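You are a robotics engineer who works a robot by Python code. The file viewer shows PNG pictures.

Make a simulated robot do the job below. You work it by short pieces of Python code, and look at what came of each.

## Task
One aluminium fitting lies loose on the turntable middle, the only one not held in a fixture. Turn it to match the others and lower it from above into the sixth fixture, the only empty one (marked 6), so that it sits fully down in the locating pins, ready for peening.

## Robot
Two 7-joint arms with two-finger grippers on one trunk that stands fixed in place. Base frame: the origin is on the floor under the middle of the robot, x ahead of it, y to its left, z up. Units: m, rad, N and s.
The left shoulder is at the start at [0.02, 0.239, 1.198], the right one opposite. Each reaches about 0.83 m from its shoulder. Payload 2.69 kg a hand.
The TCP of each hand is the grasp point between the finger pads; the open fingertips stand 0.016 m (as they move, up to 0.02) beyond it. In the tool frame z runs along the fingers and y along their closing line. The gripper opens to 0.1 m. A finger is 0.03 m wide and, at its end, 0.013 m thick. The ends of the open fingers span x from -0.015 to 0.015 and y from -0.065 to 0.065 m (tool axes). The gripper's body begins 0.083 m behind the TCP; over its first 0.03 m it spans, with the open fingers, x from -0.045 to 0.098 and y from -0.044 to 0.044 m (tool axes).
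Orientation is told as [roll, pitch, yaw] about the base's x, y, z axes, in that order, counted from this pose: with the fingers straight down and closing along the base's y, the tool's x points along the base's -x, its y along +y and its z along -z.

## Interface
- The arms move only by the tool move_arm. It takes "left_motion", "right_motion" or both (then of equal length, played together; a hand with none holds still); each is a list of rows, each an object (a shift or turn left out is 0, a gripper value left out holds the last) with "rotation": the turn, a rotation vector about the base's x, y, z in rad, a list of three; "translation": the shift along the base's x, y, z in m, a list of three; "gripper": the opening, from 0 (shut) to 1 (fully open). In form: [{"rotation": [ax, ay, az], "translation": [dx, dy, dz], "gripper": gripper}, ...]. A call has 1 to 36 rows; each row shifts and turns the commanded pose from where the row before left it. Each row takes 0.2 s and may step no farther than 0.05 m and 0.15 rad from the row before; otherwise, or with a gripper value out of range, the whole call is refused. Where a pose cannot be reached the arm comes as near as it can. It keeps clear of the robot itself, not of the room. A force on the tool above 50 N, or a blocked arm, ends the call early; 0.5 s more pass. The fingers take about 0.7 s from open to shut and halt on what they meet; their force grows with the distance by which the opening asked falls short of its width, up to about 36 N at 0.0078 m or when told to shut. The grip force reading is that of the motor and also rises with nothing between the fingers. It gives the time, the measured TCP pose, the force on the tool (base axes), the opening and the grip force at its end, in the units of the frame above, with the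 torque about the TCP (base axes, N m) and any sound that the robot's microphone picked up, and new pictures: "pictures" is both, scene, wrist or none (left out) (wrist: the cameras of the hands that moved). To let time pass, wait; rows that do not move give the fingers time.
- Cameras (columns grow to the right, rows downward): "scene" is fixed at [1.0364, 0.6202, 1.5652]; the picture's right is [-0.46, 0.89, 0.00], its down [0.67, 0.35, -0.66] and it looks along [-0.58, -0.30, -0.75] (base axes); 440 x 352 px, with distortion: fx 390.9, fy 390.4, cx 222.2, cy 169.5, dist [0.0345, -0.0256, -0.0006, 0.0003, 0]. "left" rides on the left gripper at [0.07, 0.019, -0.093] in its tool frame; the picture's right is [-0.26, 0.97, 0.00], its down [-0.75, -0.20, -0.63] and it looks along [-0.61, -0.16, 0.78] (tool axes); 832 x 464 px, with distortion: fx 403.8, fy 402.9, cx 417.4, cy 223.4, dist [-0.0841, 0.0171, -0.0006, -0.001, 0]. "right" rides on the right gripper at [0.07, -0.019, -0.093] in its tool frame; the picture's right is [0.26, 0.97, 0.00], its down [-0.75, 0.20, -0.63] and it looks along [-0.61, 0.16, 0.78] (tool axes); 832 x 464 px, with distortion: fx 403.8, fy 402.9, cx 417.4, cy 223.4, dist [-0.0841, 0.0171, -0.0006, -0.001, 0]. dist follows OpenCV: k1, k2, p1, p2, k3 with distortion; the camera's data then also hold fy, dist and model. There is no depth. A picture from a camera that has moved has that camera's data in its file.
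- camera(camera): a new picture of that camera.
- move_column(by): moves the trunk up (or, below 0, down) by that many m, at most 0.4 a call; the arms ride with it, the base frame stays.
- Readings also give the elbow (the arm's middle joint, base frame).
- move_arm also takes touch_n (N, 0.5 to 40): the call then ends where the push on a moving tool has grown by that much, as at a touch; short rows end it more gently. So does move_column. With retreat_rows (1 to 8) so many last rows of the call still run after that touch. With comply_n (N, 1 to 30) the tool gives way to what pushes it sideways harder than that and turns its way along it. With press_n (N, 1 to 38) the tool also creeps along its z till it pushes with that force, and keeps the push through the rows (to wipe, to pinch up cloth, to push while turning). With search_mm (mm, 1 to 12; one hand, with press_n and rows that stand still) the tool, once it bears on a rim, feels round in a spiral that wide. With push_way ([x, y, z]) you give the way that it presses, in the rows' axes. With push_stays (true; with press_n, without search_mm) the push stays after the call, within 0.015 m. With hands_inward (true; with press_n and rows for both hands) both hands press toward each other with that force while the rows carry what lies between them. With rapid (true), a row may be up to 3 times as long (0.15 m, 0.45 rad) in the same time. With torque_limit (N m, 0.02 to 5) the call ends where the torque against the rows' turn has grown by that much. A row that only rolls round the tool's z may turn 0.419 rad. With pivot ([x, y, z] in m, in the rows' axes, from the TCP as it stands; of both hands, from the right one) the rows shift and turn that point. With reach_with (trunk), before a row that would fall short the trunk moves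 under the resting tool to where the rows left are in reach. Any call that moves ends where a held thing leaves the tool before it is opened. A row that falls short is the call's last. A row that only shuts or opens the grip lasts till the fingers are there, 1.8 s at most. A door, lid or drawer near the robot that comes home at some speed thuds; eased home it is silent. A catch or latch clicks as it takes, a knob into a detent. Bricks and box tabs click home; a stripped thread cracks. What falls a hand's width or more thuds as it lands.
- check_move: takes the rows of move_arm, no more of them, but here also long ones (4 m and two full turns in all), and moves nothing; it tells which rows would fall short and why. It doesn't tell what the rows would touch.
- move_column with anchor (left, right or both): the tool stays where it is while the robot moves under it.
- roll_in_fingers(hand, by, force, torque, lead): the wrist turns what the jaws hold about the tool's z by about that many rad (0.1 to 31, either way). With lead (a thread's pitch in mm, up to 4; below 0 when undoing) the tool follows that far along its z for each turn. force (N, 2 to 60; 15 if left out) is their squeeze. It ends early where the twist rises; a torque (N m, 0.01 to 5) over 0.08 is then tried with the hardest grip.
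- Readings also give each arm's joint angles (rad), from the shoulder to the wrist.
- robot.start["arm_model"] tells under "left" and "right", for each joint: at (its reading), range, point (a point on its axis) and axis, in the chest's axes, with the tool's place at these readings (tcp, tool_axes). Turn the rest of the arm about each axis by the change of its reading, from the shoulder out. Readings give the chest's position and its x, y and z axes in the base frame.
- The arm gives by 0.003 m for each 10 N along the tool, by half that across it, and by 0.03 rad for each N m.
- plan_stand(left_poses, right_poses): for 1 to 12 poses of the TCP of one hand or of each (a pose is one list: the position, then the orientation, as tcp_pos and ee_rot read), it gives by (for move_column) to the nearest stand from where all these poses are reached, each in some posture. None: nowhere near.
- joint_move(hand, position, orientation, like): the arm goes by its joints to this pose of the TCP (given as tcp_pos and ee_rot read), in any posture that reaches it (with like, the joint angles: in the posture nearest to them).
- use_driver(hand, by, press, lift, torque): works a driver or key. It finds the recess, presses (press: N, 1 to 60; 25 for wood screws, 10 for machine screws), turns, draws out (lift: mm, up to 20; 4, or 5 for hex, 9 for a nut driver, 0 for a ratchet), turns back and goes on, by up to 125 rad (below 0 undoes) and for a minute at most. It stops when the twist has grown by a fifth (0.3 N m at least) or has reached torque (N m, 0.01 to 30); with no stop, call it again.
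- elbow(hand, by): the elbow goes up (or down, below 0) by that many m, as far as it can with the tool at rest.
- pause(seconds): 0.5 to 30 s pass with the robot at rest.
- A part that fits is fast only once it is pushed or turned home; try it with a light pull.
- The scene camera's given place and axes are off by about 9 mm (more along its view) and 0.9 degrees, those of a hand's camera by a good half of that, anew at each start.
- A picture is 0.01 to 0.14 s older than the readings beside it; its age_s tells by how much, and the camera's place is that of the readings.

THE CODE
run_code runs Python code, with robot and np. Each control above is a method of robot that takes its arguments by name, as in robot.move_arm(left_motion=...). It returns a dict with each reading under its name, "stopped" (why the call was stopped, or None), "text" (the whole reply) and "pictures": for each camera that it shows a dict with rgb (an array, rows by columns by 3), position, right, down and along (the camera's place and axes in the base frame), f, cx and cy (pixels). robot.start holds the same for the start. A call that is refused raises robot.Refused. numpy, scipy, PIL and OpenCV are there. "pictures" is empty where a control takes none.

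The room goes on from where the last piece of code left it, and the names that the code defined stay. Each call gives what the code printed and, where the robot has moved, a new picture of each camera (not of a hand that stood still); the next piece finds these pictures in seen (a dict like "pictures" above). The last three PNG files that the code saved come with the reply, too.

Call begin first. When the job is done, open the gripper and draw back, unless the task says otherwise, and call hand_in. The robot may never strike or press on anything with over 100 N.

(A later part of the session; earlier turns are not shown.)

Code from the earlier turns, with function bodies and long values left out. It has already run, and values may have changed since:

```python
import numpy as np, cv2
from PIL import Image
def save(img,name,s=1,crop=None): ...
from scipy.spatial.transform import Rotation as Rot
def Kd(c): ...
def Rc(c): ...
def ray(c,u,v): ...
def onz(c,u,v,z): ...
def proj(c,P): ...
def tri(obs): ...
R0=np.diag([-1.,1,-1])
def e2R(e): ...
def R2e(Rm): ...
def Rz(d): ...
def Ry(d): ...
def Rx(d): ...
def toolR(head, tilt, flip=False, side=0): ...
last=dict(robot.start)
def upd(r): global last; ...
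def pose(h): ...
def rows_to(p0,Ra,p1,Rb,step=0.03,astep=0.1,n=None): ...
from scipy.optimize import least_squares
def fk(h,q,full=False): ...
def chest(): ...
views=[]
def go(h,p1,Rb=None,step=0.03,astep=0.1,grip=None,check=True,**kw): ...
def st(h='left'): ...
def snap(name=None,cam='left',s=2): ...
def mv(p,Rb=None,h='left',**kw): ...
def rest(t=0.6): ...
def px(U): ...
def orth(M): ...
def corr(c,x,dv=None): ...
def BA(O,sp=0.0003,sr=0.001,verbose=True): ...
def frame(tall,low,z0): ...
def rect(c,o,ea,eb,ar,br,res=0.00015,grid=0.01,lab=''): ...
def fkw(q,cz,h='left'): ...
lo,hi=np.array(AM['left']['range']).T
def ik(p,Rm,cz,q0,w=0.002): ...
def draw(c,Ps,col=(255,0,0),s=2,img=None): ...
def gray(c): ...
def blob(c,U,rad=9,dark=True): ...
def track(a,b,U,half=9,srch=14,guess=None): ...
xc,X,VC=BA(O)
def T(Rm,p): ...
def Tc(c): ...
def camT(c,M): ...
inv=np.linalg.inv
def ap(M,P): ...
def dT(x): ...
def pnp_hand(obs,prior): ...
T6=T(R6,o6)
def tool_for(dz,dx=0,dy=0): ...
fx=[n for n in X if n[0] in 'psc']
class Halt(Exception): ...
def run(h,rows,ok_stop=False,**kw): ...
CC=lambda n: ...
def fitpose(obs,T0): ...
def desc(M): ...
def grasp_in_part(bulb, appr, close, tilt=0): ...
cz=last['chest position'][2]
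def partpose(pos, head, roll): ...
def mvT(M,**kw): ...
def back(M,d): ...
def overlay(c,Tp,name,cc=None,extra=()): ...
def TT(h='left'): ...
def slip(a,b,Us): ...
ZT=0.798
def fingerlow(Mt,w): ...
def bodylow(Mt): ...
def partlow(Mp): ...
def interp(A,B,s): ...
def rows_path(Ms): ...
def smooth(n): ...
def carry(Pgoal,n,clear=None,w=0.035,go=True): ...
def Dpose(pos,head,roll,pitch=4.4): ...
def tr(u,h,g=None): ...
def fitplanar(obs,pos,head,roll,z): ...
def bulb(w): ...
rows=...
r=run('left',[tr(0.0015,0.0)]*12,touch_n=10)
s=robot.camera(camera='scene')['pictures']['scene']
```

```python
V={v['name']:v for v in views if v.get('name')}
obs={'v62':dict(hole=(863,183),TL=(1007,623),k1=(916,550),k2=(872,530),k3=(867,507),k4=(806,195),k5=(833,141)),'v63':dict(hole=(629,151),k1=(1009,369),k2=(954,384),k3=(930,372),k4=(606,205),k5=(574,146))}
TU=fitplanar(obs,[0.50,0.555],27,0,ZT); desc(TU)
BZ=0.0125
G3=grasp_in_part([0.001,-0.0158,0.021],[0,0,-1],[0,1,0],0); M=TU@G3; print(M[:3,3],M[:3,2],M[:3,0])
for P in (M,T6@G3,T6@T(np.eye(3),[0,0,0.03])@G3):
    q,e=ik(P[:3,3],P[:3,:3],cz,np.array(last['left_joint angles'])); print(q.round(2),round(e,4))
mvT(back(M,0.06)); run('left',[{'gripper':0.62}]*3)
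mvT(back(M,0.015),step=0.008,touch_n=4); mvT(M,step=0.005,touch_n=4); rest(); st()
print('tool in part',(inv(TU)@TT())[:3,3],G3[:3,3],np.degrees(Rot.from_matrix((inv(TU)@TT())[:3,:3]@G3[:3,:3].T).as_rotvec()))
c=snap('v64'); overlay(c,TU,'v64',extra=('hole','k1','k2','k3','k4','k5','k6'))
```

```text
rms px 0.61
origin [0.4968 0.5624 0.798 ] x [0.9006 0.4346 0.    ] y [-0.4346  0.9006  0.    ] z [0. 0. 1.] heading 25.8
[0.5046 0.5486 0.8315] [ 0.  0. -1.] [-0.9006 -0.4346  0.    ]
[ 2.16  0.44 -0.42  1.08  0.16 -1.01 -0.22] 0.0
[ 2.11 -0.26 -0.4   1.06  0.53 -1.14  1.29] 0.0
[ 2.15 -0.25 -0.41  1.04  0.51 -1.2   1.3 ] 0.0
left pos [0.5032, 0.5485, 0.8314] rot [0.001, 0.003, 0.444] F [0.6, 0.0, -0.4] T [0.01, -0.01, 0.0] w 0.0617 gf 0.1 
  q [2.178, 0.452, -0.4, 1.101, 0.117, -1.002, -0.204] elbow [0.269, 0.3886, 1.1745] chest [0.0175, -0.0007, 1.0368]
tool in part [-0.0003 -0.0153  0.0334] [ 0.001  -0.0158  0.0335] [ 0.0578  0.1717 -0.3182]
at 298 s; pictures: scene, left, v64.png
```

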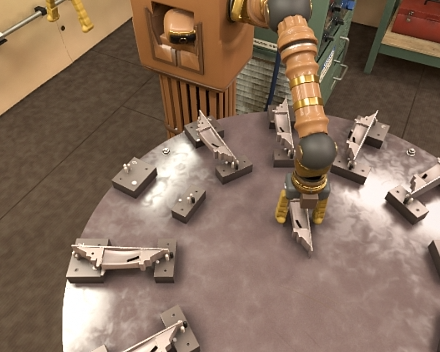

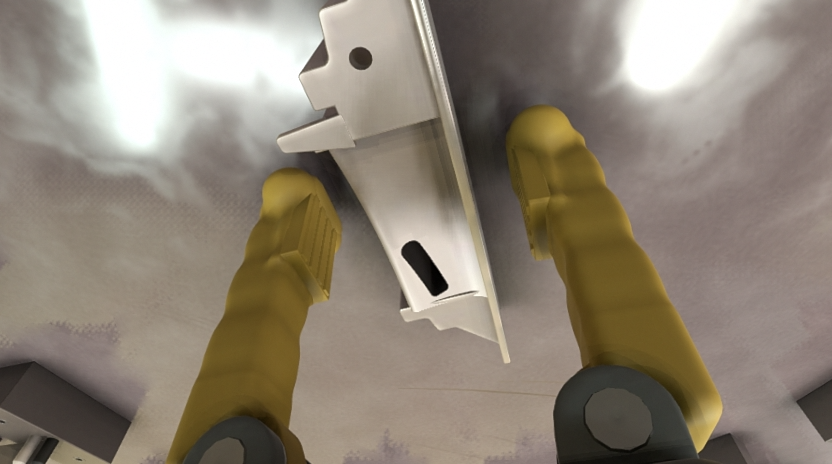

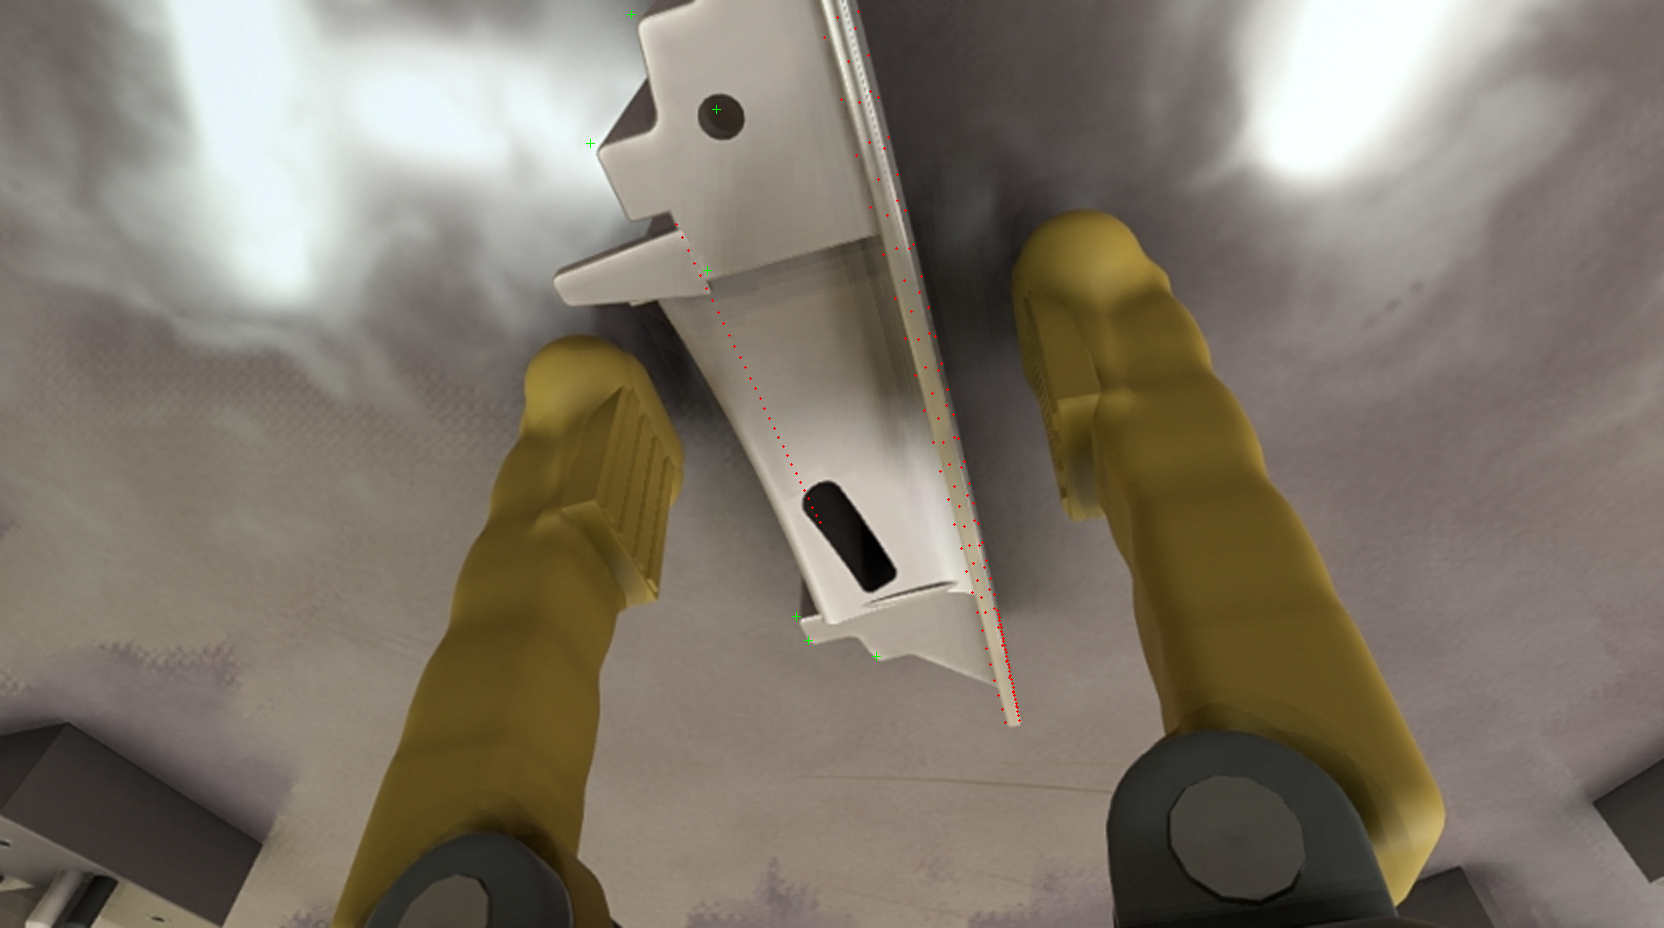

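```python
for gq in ((0.54,0.47,0.43,0.40,0.40),(0.365,0.365,0.365),(0.33,0.33,0.33),(0.295,0.295,0.295,0.295)):
    run('left',[{'gripper':x} for x in gq]); print(last['left_gripper_width'],last['left_grip_force'])
rest(); st(); c0=snap('v65'); Ghand=inv(TT())@TU
run('left',[{'translation':[0,0,0.002]}]*5); rest(2); st(); print(last['left_mean force']); c1=snap('v66')
Uf=[(721,116),(600,152),(560,290),(850,535),(1014,722),(810,635)]
slip(c0,c1,Uf); slip(V.get('v64',views[-3]),c0,Uf)
```

```text
0.0402 0.2
0.0367 0.1
0.0351 5.4
0.0351 20.5
left pos [0.5033, 0.5487, 0.8314] rot [-0.001, -0.003, 0.442] F [2.1, 0.3, 0.7] T [-0.01, -0.06, -0.02] w 0.0351 gf 20.4 
  q [2.182, 0.452, -0.4, 1.107, 0.117, -0.995, -0.206] elbow [0.2679, 0.3889, 1.1781] chest [0.0176, -0.0007, 1.0368]
left pos [0.504, 0.5492, 0.8413] rot [0.0, -0.001, 0.447] F [-1.1, 0.5, -2.8] T [0.01, 0.01, -0.02] w 0.0351 gf 20.4 
  q [2.199, 0.449, -0.407, 1.103, 0.112, -1.016, -0.204] elbow [0.2675, 0.3913, 1.1847] chest [0.0177, -0.0005, 1.0368]
[-0.38, -0.15, -2.92]
slip px [((np.float64(0.0), np.float64(-0.2)), 0.99), ((np.float64(0.1), np.float64(-0.1)), 0.99), ((np.float64(0.2), np.float64(-0.1)), 0.98), ((np.float64(0.1), np.float64(-0.0)), 1.0), ((np.float64(-0.1), np.float64(0.2)), 1.0), ((np.float64(-0.1), np.float64(0.0)), 1.0)]
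slip px [((np.float64(-0.4), np.float64(0.3)), 0.99), ((np.float64(-0.6), np.float64(0.3)), 0.99), ((np.float64(-0.4), np.float64(0.1)), 0.99), ((np.float64(0.1), np.float64(-0.0)), 1.0), ((np.float64(-0.6), np.float64(-1.0)), 0.99), ((np.float64(-0.4), np.float64(-0.6)), 0.99)]
at 307 s; pictures: scene, left, v65.png, v66.png
```

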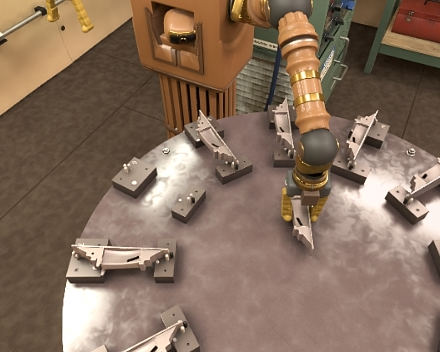

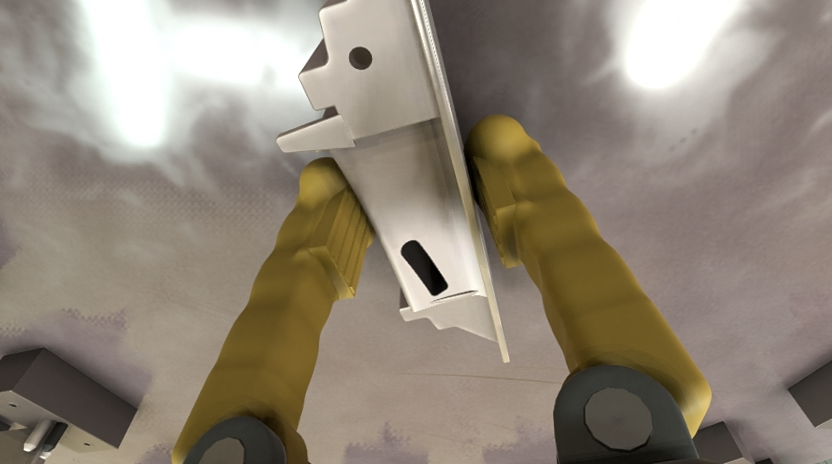

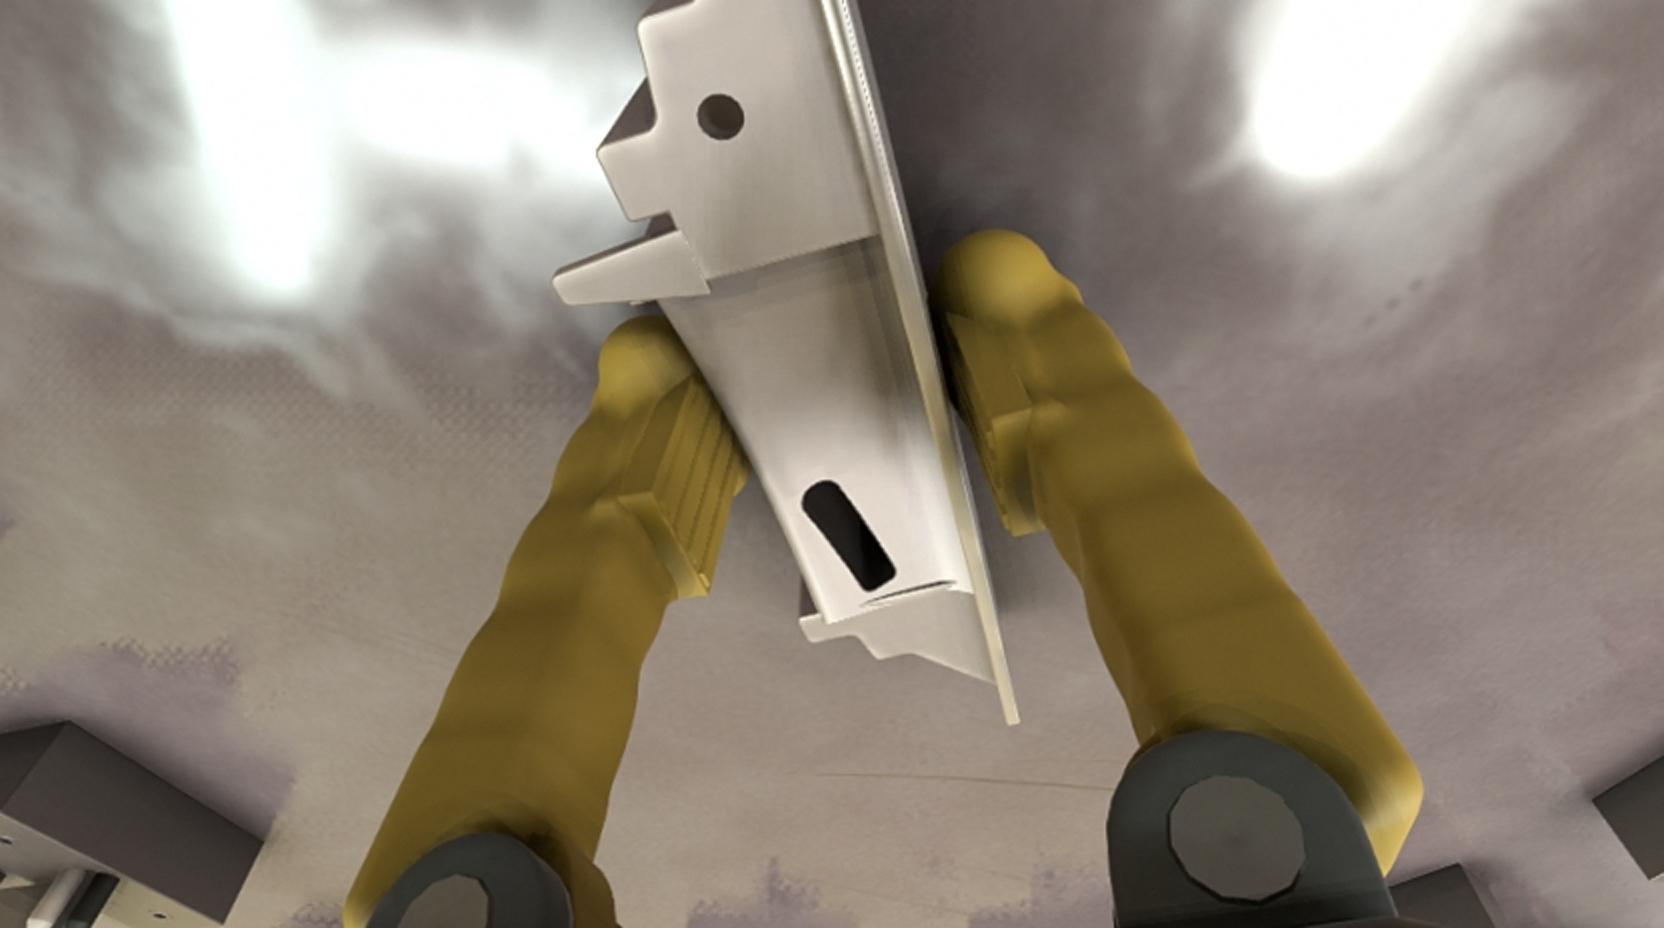

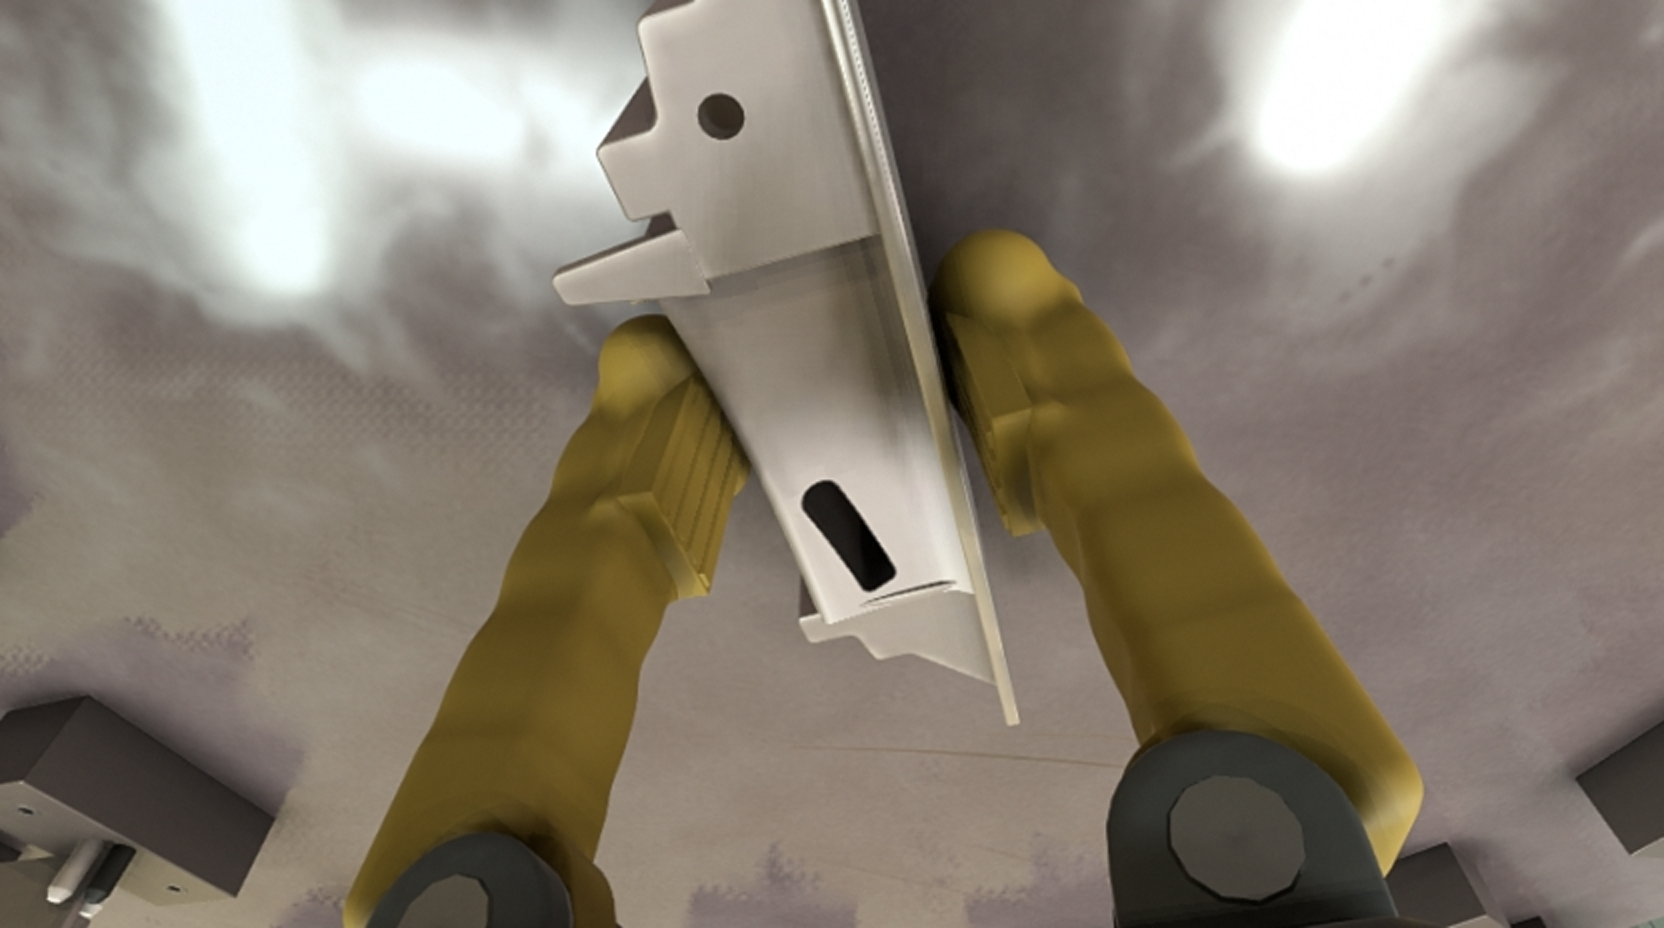

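```python
h6=np.degrees(np.arctan2(T6[1,0],T6[0,0]))
carry(T(Rz(h6),[0.55,0.465,0.81]),34,clear=0.010); c1=snap('v67'); slip(c0,c1,Uf)
P=TT()@Ghand; B=P.copy(); B[2,3]=0.858
carry(B,14); c1=snap('v68'); slip(c0,c1,Uf)
```

```text
every row is in reach | part low 0.0100 finger low 0.0223 body low 0.118
left pos [0.5649, 0.4639, 0.8406] rot [0.007, -0.003, 1.512] F [0.5, 0.1, -2.9] T [0.01, 0.0, -0.02] w 0.0351 gf 20.3 
  q [2.047, 0.18, -0.541, 0.988, 0.443, -1.122, 0.899] elbow [0.3097, 0.3113, 1.1601] chest [0.0177, -0.0005, 1.0363]
slip px [((np.float64(-4.1), np.float64(2.8)), 0.87), ((np.float64(9.0), np.float64(-14.0)), 0.54), ((np.float64(0.4), np.float64(-0.0)), 0.92), ((np.float64(2.0), np.float64(3.0)), 0.96), ((np.float64(-4.0), np.float64(-14.0)), 0.56), ((np.float64(0.2), np.float64(-0.0)), 0.99)]
every row is in reach | part low 0.0597 finger low 0.0721 body low 0.168
left pos [0.5652, 0.4632, 0.8912] rot [0.007, -0.004, 1.514] F [0.4, 0.0, -2.7] T [0.02, -0.03, 0.0] w 0.0351 gf 20.4 
  q [2.124, 0.173, -0.564, 0.962, 0.415, -1.22, 0.915] elbow [0.3025, 0.3087, 1.1813] chest [0.0177, -0.0005, 1.0363]
slip px [((np.float64(-4.0), np.float64(2.7)), 0.87), ((np.float64(10.0), np.float64(-14.0)), 0.51), ((np.float64(0.5), np.float64(0.4)), 0.93), ((np.float64(-0.9), np.float64(-1.1)), 0.94), ((np.float64(-0.8), np.float64(-1.2)), 0.7), ((np.float64(0.2), np.float64(-0.0)), 0.99)]
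at 319 s; pictures: scene, left, v67.png, v68.png
```

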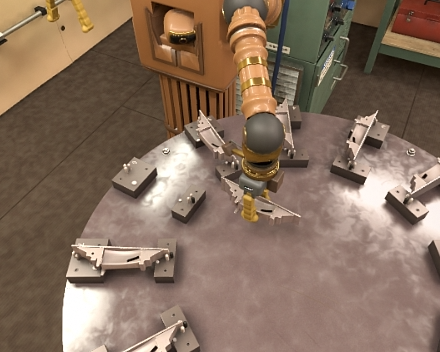

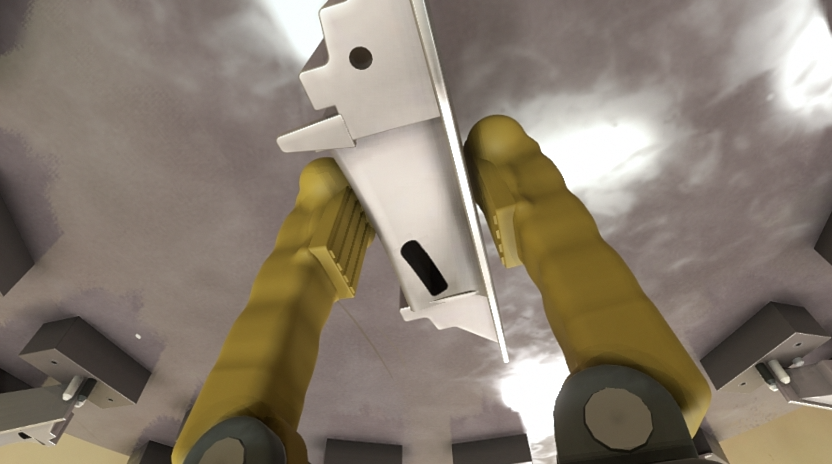

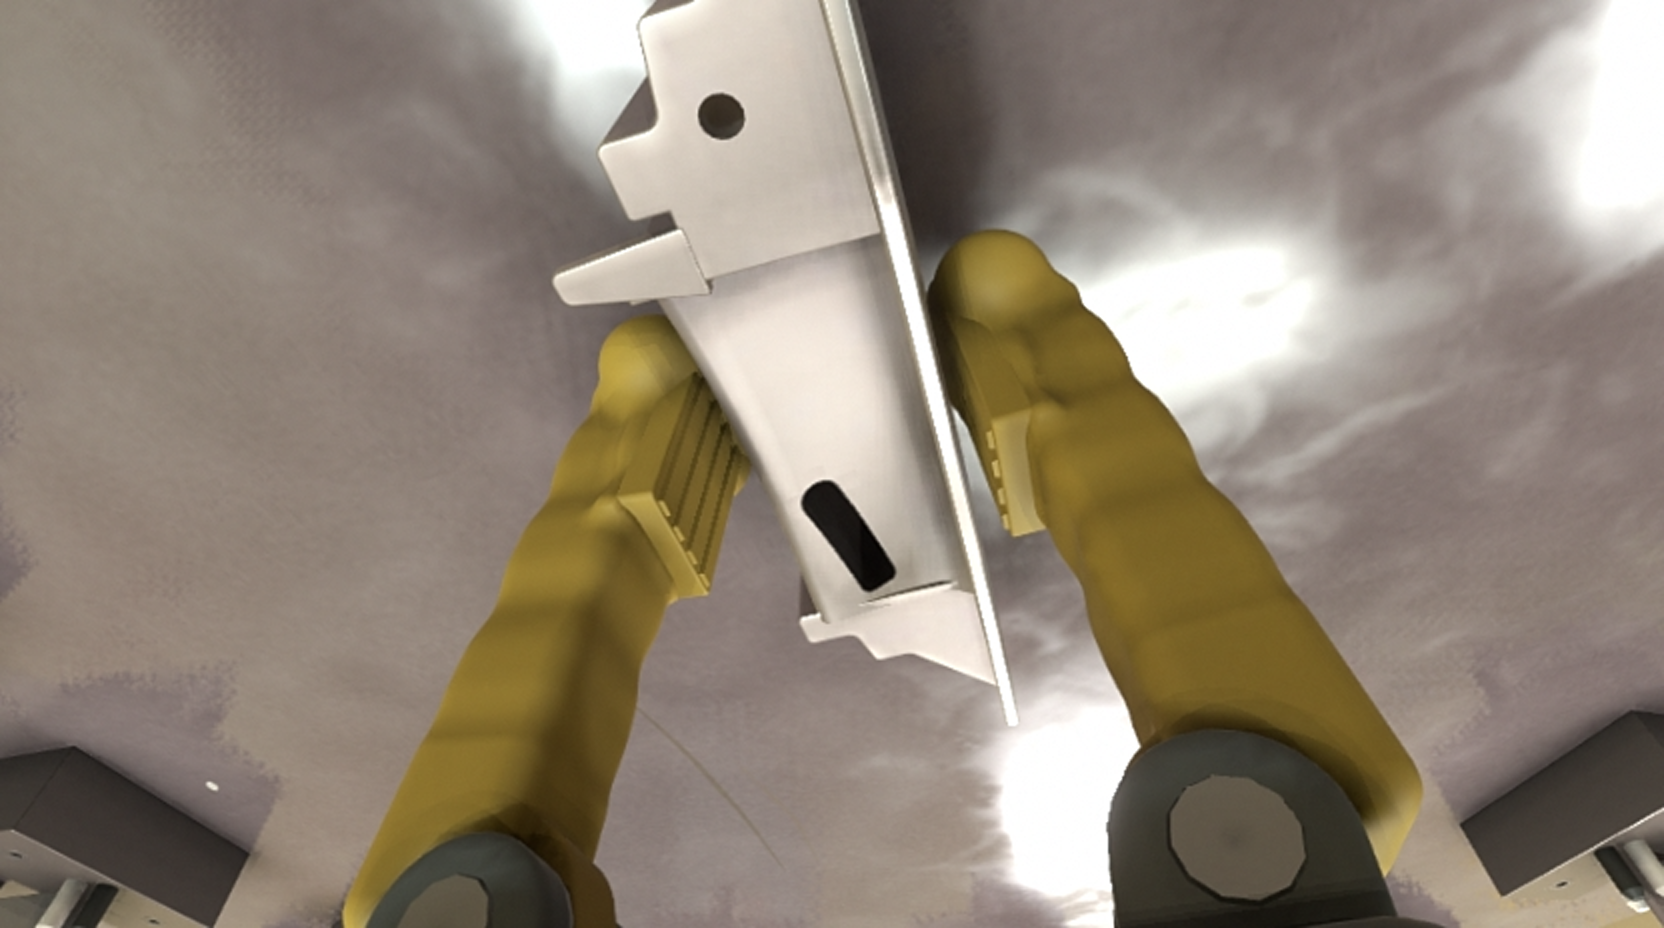

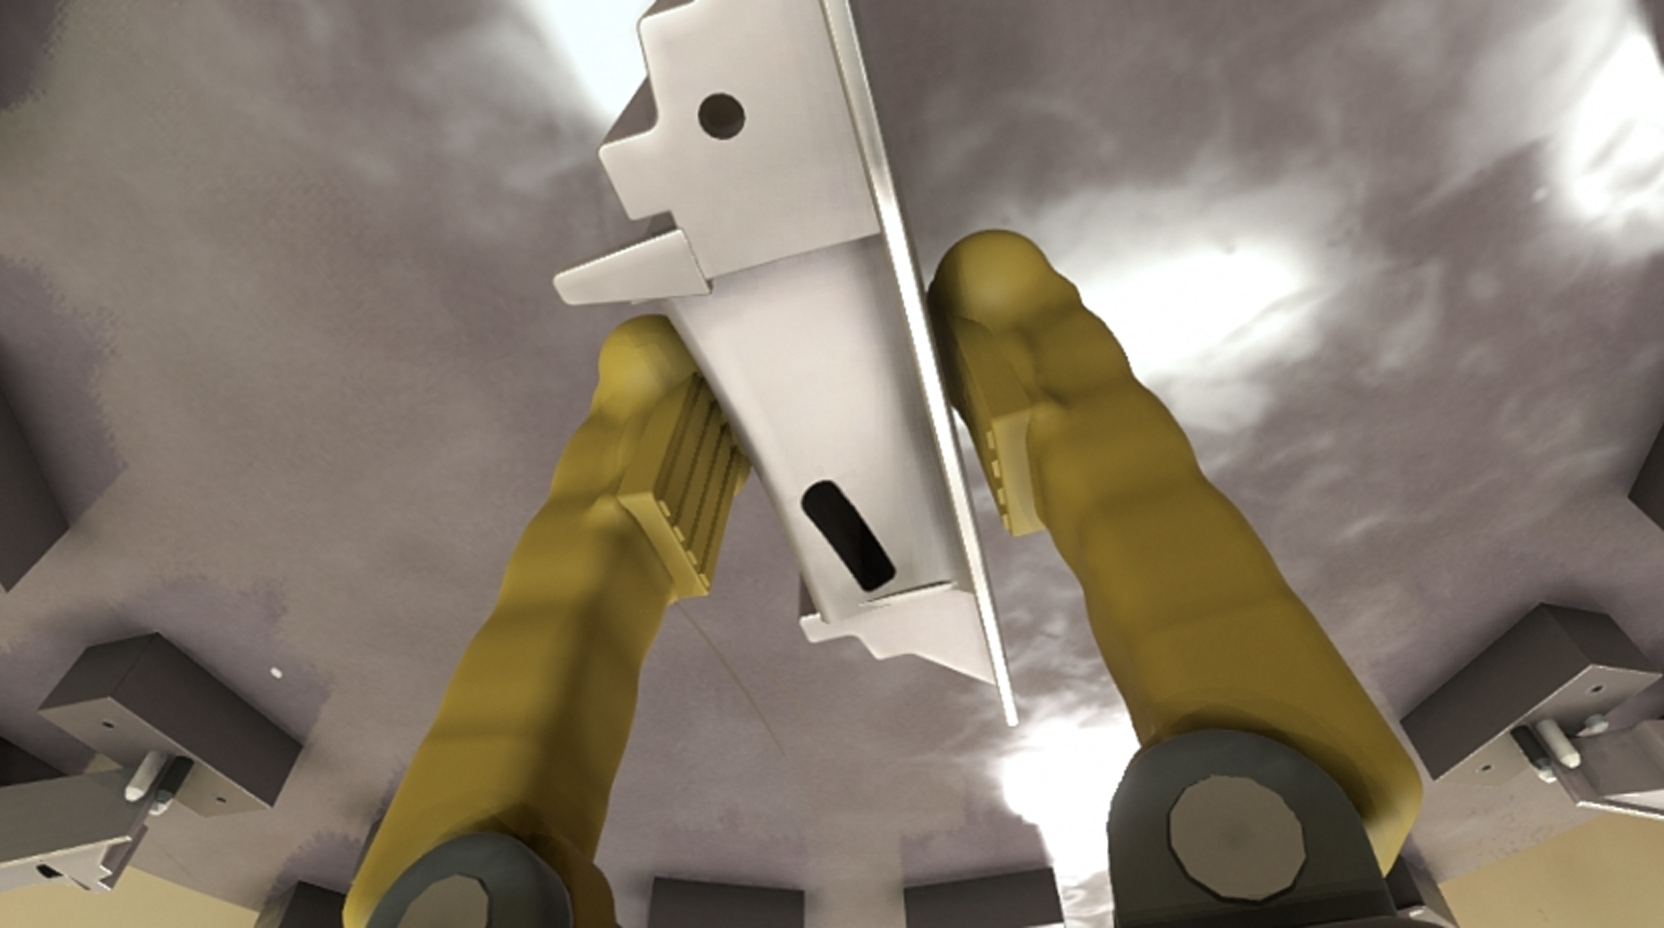

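```python
def up(dz,dx=0,dy=0): return T6@T(np.eye(3),[dx,dy,dz])
P=up(0.029,0.14); carry(P,20)
carry(up(0.029),24); c=snap('v69')
print(blob(c0,(721,116),16),blob(c,(721,116),16))
im=draw(corr(c,xc),[X[n] for n in fx]); Image.fromarray(im).save('v69.png')
```

```text
every row is in reach | part low 0.0610 finger low 0.0733 body low 0.169
left pos [0.6056, 0.3586, 0.8937] rot [-0.001, -0.002, 1.511] F [0.1, -0.7, -2.5] T [0.04, -0.03, 0.02] w 0.0351 gf 20.5 
  q [2.093, 0.0, -0.497, 0.918, 0.454, -1.244, 1.101] elbow [0.3127, 0.2531, 1.1746] chest [0.0177, -0.0006, 1.0363]
every row is in reach | part low 0.0610 finger low 0.0733 body low 0.169
left pos [0.5975, 0.2175, 0.8921] rot [-0.004, -0.002, 1.511] F [0.0, 0.6, -1.9] T [0.02, 0.0, 0.02] w 0.0351 gf 20.4 
  q [2.171, -0.264, -0.4, 1.082, 0.515, -1.178, 1.285] elbow [0.2966, 0.1647, 1.194] chest [0.0177, -0.0007, 1.0363]
[720.3503 116.5788] [721.6513 115.7827]
at 330 s; pictures: scene, left, v69.png
```

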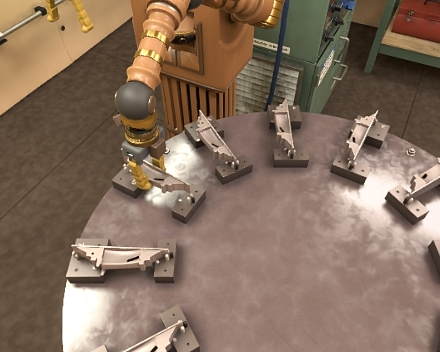

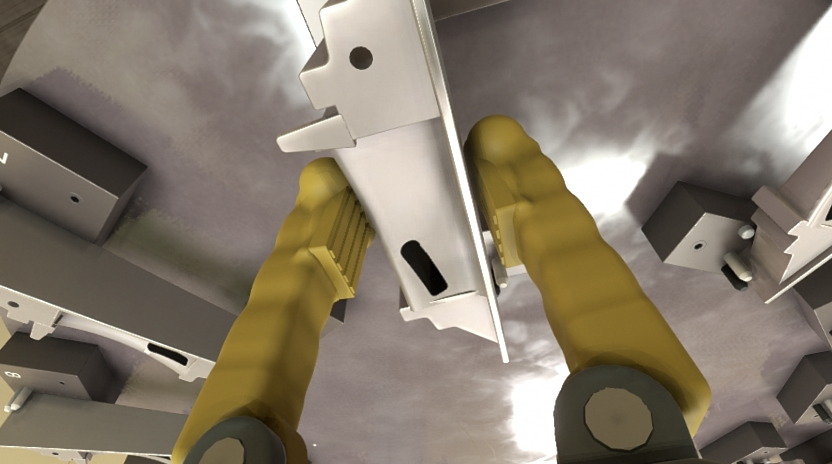

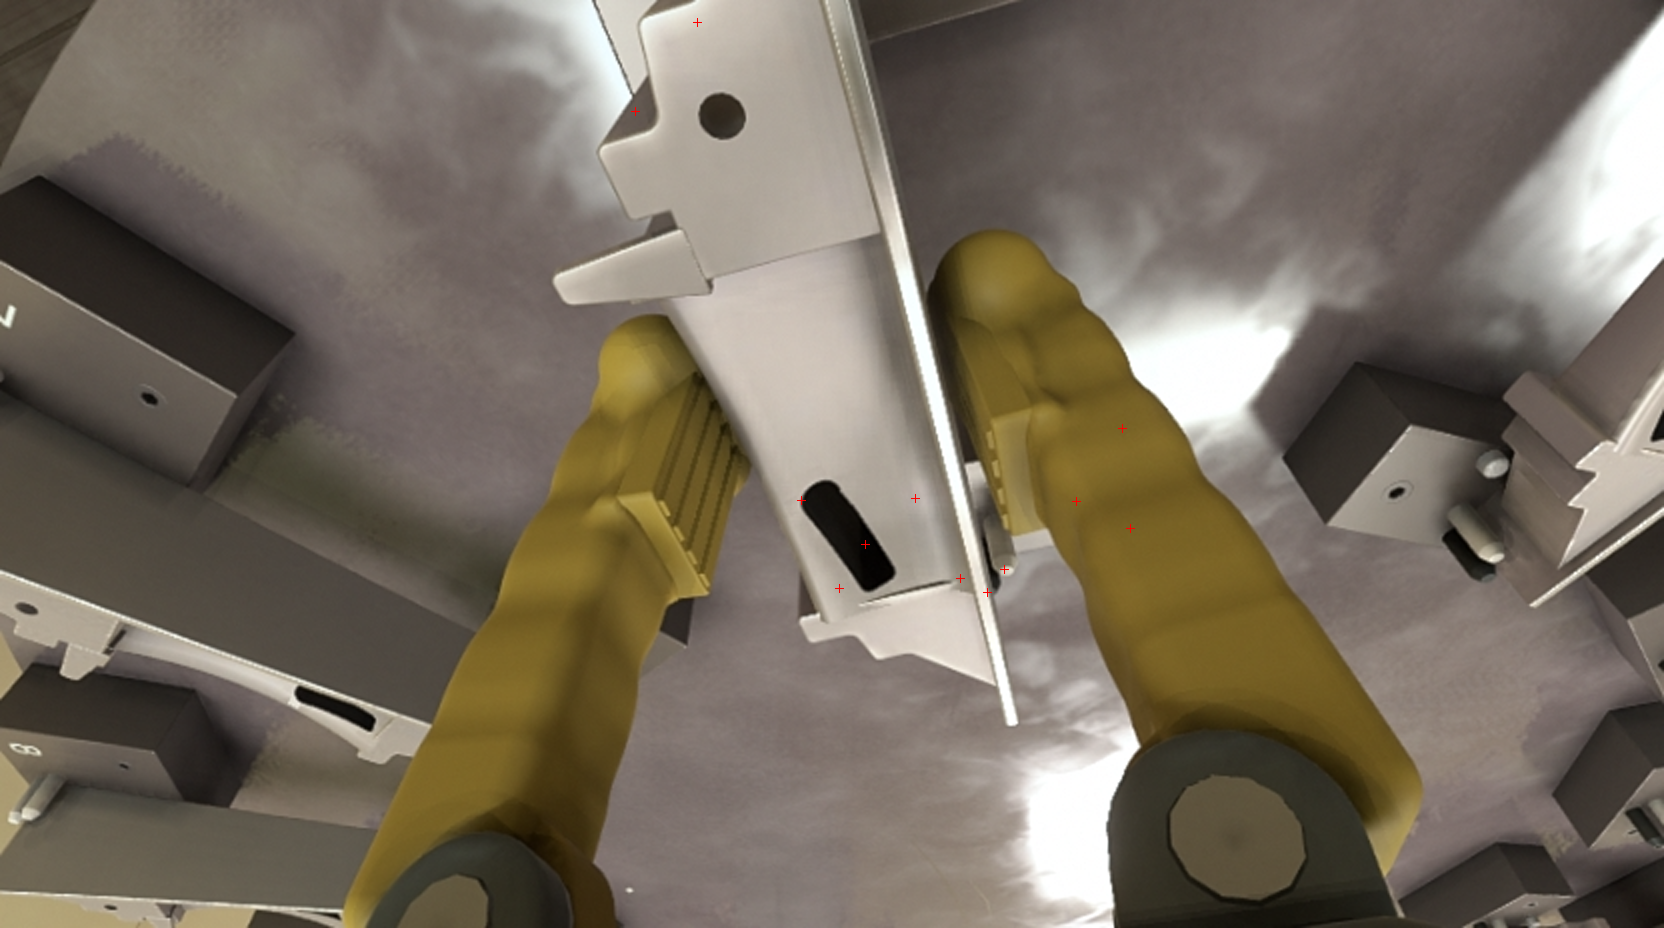

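```python
Rr=Rz(h6)@Ry(-36)@Rz(-15)@R0
Trc=inv(T(views[[v.get('name') for v in views].index('r0')]['R'],views[[v.get('name') for v in views].index('r0')]['tcp']))@Tc(views[[v.get('name') for v in views].index('r0')])
tgt=ap(T6,[-0.092,0,0.022]); dirv=Rr@Trc[:3,2]; print(dirv)
pr=tgt-dirv*0.195-Rr@Trc[:3,3]; print(pr)
p0,Ra=pose('right'); mid=pr+[-0.06,-0.15,0.08]
rows=rows_to(p0,Ra,mid,Rr,n=14)+rows_to(mid,Rr,pr,Rr,n=8)
print(robot.check_move(right_motion=rows)['text']); st('right')
```

```text
[ 0.0493  0.9646 -0.2592]
[0.5742 0.052  0.8687]
right hand would fall short: row 11, 12, 13, 14, 21, 22 (row 11: joint 7 at its end (1 is at the shoulder); short by 0.007 m and 0.052 rad; another posture of the arm reaches the last pose; with reach_with the robot looks for a place from which the rows are in reach)
right pos [0.331, -0.2037, 1.0255] rot [-0.001, 0.001, 0.003] F [0.4, -0.8, -1.0] T [0.01, 0.04, 0.0] w 0.1001 gf 0.1 
  q [2.354, 0.89, 1.358, 2.129, 2.18, 1.658, -1.93] elbow [0.1859, -0.4734, 1.1902] chest [0.0177, -0.0007, 1.0363]
at 330 s; pictures: scene
```

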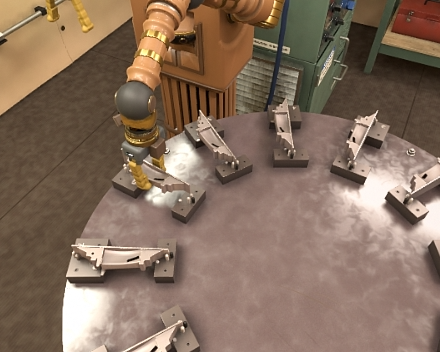

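```python
for phi in (20,35,-20,-35):
    R_=Rot.from_rotvec(dirv*np.radians(phi)).as_matrix()@Rr
    pr=tgt-dirv*0.20-R_@Trc[:3,3]; mid=pr+[-0.04,-0.12,0.06]
    rows=rows_to(p0,Ra,mid,R_,n=14)+rows_to(mid,R_,pr,R_,n=8)
    print(phi,pr,R_[:,2],robot.check_move(right_motion=rows)['text'][:150])
```

```text
20 [0.5728 0.0472 0.8701] [-0.1851  0.6079 -0.7721] right hand would fall short: row 12, 13, 14, 16, 18, 19, 20, 21, 22 (row 12: joint 7 at its end (1 is at the shoulder); short by 0.015 m and 0.07 rad;
35 [0.5721 0.0474 0.8705] [-0.3294  0.635  -0.6987] right hand would fall short: row 13, 14, 15, 16, 18, 19, 20, 21, 22 (row 13: joint 7 at its end (1 is at the shoulder); short by 0.017 m and 0.087 rad
-20 [0.5751 0.0472 0.8702] [ 0.2446  0.5858 -0.7726] right hand would fall short: row 11, 12, 13, 14 (row 11: joint 7 at its end (1 is at the shoulder); short by 0.02 m and 0.122 rad; another posture of 
-35 [0.5759 0.0472 0.8706] [ 0.3912  0.598  -0.6996] right hand would fall short: row 11, 12, 13, 14 (row 11: joint 7 at its end (1 is at the shoulder); short by 0.018 m and 0.122 rad; another posture of
at 330 s; pictures: scene
```

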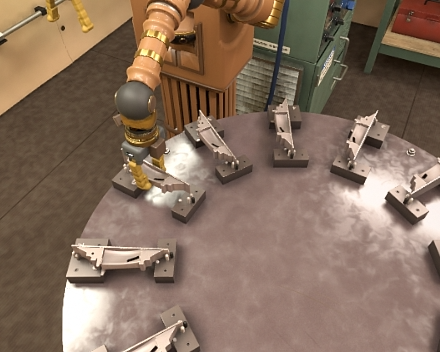

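```python
R_=Rot.from_rotvec(dirv*np.radians(-25)).as_matrix()@Rr
pr=tgt-dirv*0.20-R_@Trc[:3,3]; mid=np.array([0.53,-0.04,0.93]); Rmid=toolR(30,10)
rows=rows_to(p0,Ra,mid,Rmid,n=18)+rows_to(mid,Rmid,pr,R_,n=16)
t=robot.check_move(right_motion=rows)['text']; print(t)
if 'every row' in t:
    run('right',rows); rest(); st('right'); st()
    cr=snap('r1','right',2); cl=snap('v70')
    save(cr['rgb'],'crop.png',6,(337,130,497,300))
```

```text
right hand would fall short: row 27, 28, 29, 30, 31, 32, 33, 34 (row 27: joint 7 at its end (1 is at the shoulder); short by 0.006 m and 0.052 rad; another posture of the arm reaches the last pose; with reach_with the robot looks for a place from which the rows are in reach)
at 330 s; pictures: scene
```

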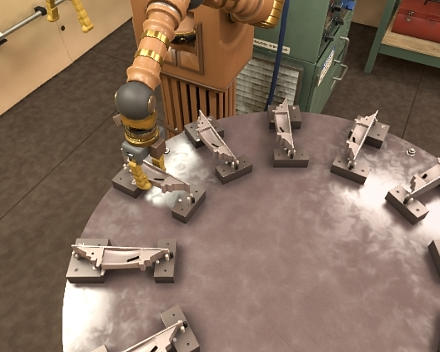

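```python
def ikr(p,Rm,q0,w=0.002):
    def f(q):
        a,b=fkw(q,last['chest position'][2],'right'); return np.r_[(a-p)*10,Rot.from_matrix(b@Rm.T).as_rotvec(),w*(q-q0)]
    s=least_squares(f,np.clip(q0,lo+1e-3,hi-1e-3),bounds=(lo,hi)); return s.x,np.linalg.norm(f(s.x)[:6])
pr=tgt-dirv*0.20-Rr@Trc[:3,3]
qn=np.array(last['right_joint angles']); qa=qn+[0,0,0,0,-np.pi,-2*qn[5],np.pi]
for q0 in (qn,qa,np.array([2.2,0.3,0.5,1.3,-0.5,-0.8,-1.0])):
    q,e=ikr(pr,Rr,q0); q2,e2=ikr(np.array([0.48,-0.2,1.0]),Rr,q); print(q.round(2),round(e,4),q2.round(2),round(e2,4))
```

```text
[ 1.65  0.32  1.47  1.45  1.57  0.85 -3.  ] 0.3323 [ 1.23  0.73  2.57  1.81  1.63  1.82 -3.  ] 0.4232
[ 1.6   0.23  1.55  1.11 -1.14 -1.07 -0.49] 0.0 [ 1.8   0.96  1.68  1.65 -0.98 -1.39 -0.52] 0.0
[ 1.96  0.08  0.81  1.11 -0.23 -0.8  -0.89] 0.0 [ 2.5   0.74  0.62  1.65 -0.34 -1.05 -0.97] 0.0
at 330 s; pictures: none, as the robot has not moved
```

```python
ql=np.array([2.5,0.74,0.62,1.65,-0.34,-1.05,-0.97])
path=np.array([fkw(qn+(ql-qn)*s,1.036,'right')[0] for s in np.linspace(0,1,11)]); print(path.round(2))
assert path[:,1].max()<-0.02
r=upd(robot.joint_move(hand='right',position=[0.48,-0.2,1.0],orientation=R2e(Rr).tolist(),like=ql.tolist())); print(r['stopped']); st('right'); st()
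ok=mv(pr+[-0.01,-0.06,0.02],Rr,h='right',step=0.015) and mv(pr,Rr,h='right',step=0.008,touch_n=5)
rest(); st('right'); st()
cr=snap('r1','right',2); cl=snap('v70')
save(cr['rgb'],'crop.png',6,(337,130,497,300))
```

```text
[[ 0.33 -0.2   1.03]
 [ 0.41 -0.18  1.03]
 [ 0.48 -0.17  1.05]
 [ 0.54 -0.16  1.09]
 [ 0.57 -0.15  1.13]
 [ 0.58 -0.13  1.16]
 [ 0.57 -0.11  1.16]
 [ 0.55 -0.1   1.14]
 [ 0.53 -0.11  1.1 ]
 [ 0.5  -0.14  1.05]
 [ 0.48 -0.2   1.  ]]
None
right pos [0.4787, -0.1981, 0.9999] rot [0.192, -0.605, 1.201] F [0.3, -0.4, -0.2] T [0.01, 0.02, 0.0] w 0.1001 gf 0.0 
  q [2.517, 0.733, 0.595, 1.658, -0.316, -1.049, -0.993] elbow [0.1855, -0.442, 1.225] chest [0.0177, -0.0006, 1.0367]
left pos [0.5975, 0.2176, 0.8922] rot [-0.005, -0.003, 1.511] F [0.0, 0.0, -2.9] T [0.04, -0.03, 0.03] w 0.0351 gf 20.4 
  q [2.164, -0.283, -0.438, 1.082, 0.557, -1.189, 1.265] elbow [0.293, 0.162, 1.1889] chest [0.0177, -0.0006, 1.0367]
right pos [0.574, 0.0462, 0.8694] rot [0.181, -0.604, 1.2] F [-1.5, 0.7, 0.0] T [0.01, 0.03, 0.0] w 0.1001 gf 0.0 
  q [1.986, 0.075, 0.773, 1.14, -0.185, -0.775, -0.915] elbow [0.3248, -0.2449, 1.149] chest [0.0178, -0.0006, 1.0367]
left pos [0.5975, 0.2176, 0.8921] rot [-0.005, -0.003, 1.511] F [0.0, -0.1, -2.6] T [-0.02, -0.03, 0.0] w 0.0351 gf 20.8 
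  q [2.164, -0.283, -0.438, 1.082, 0.557, -1.189, 1.265] elbow [0.2932, 0.1625, 1.1914] chest [0.0178, -0.0006, 1.0367]
at 342 s; pictures: scene, right, r1.png, v70.png, crop.png
```

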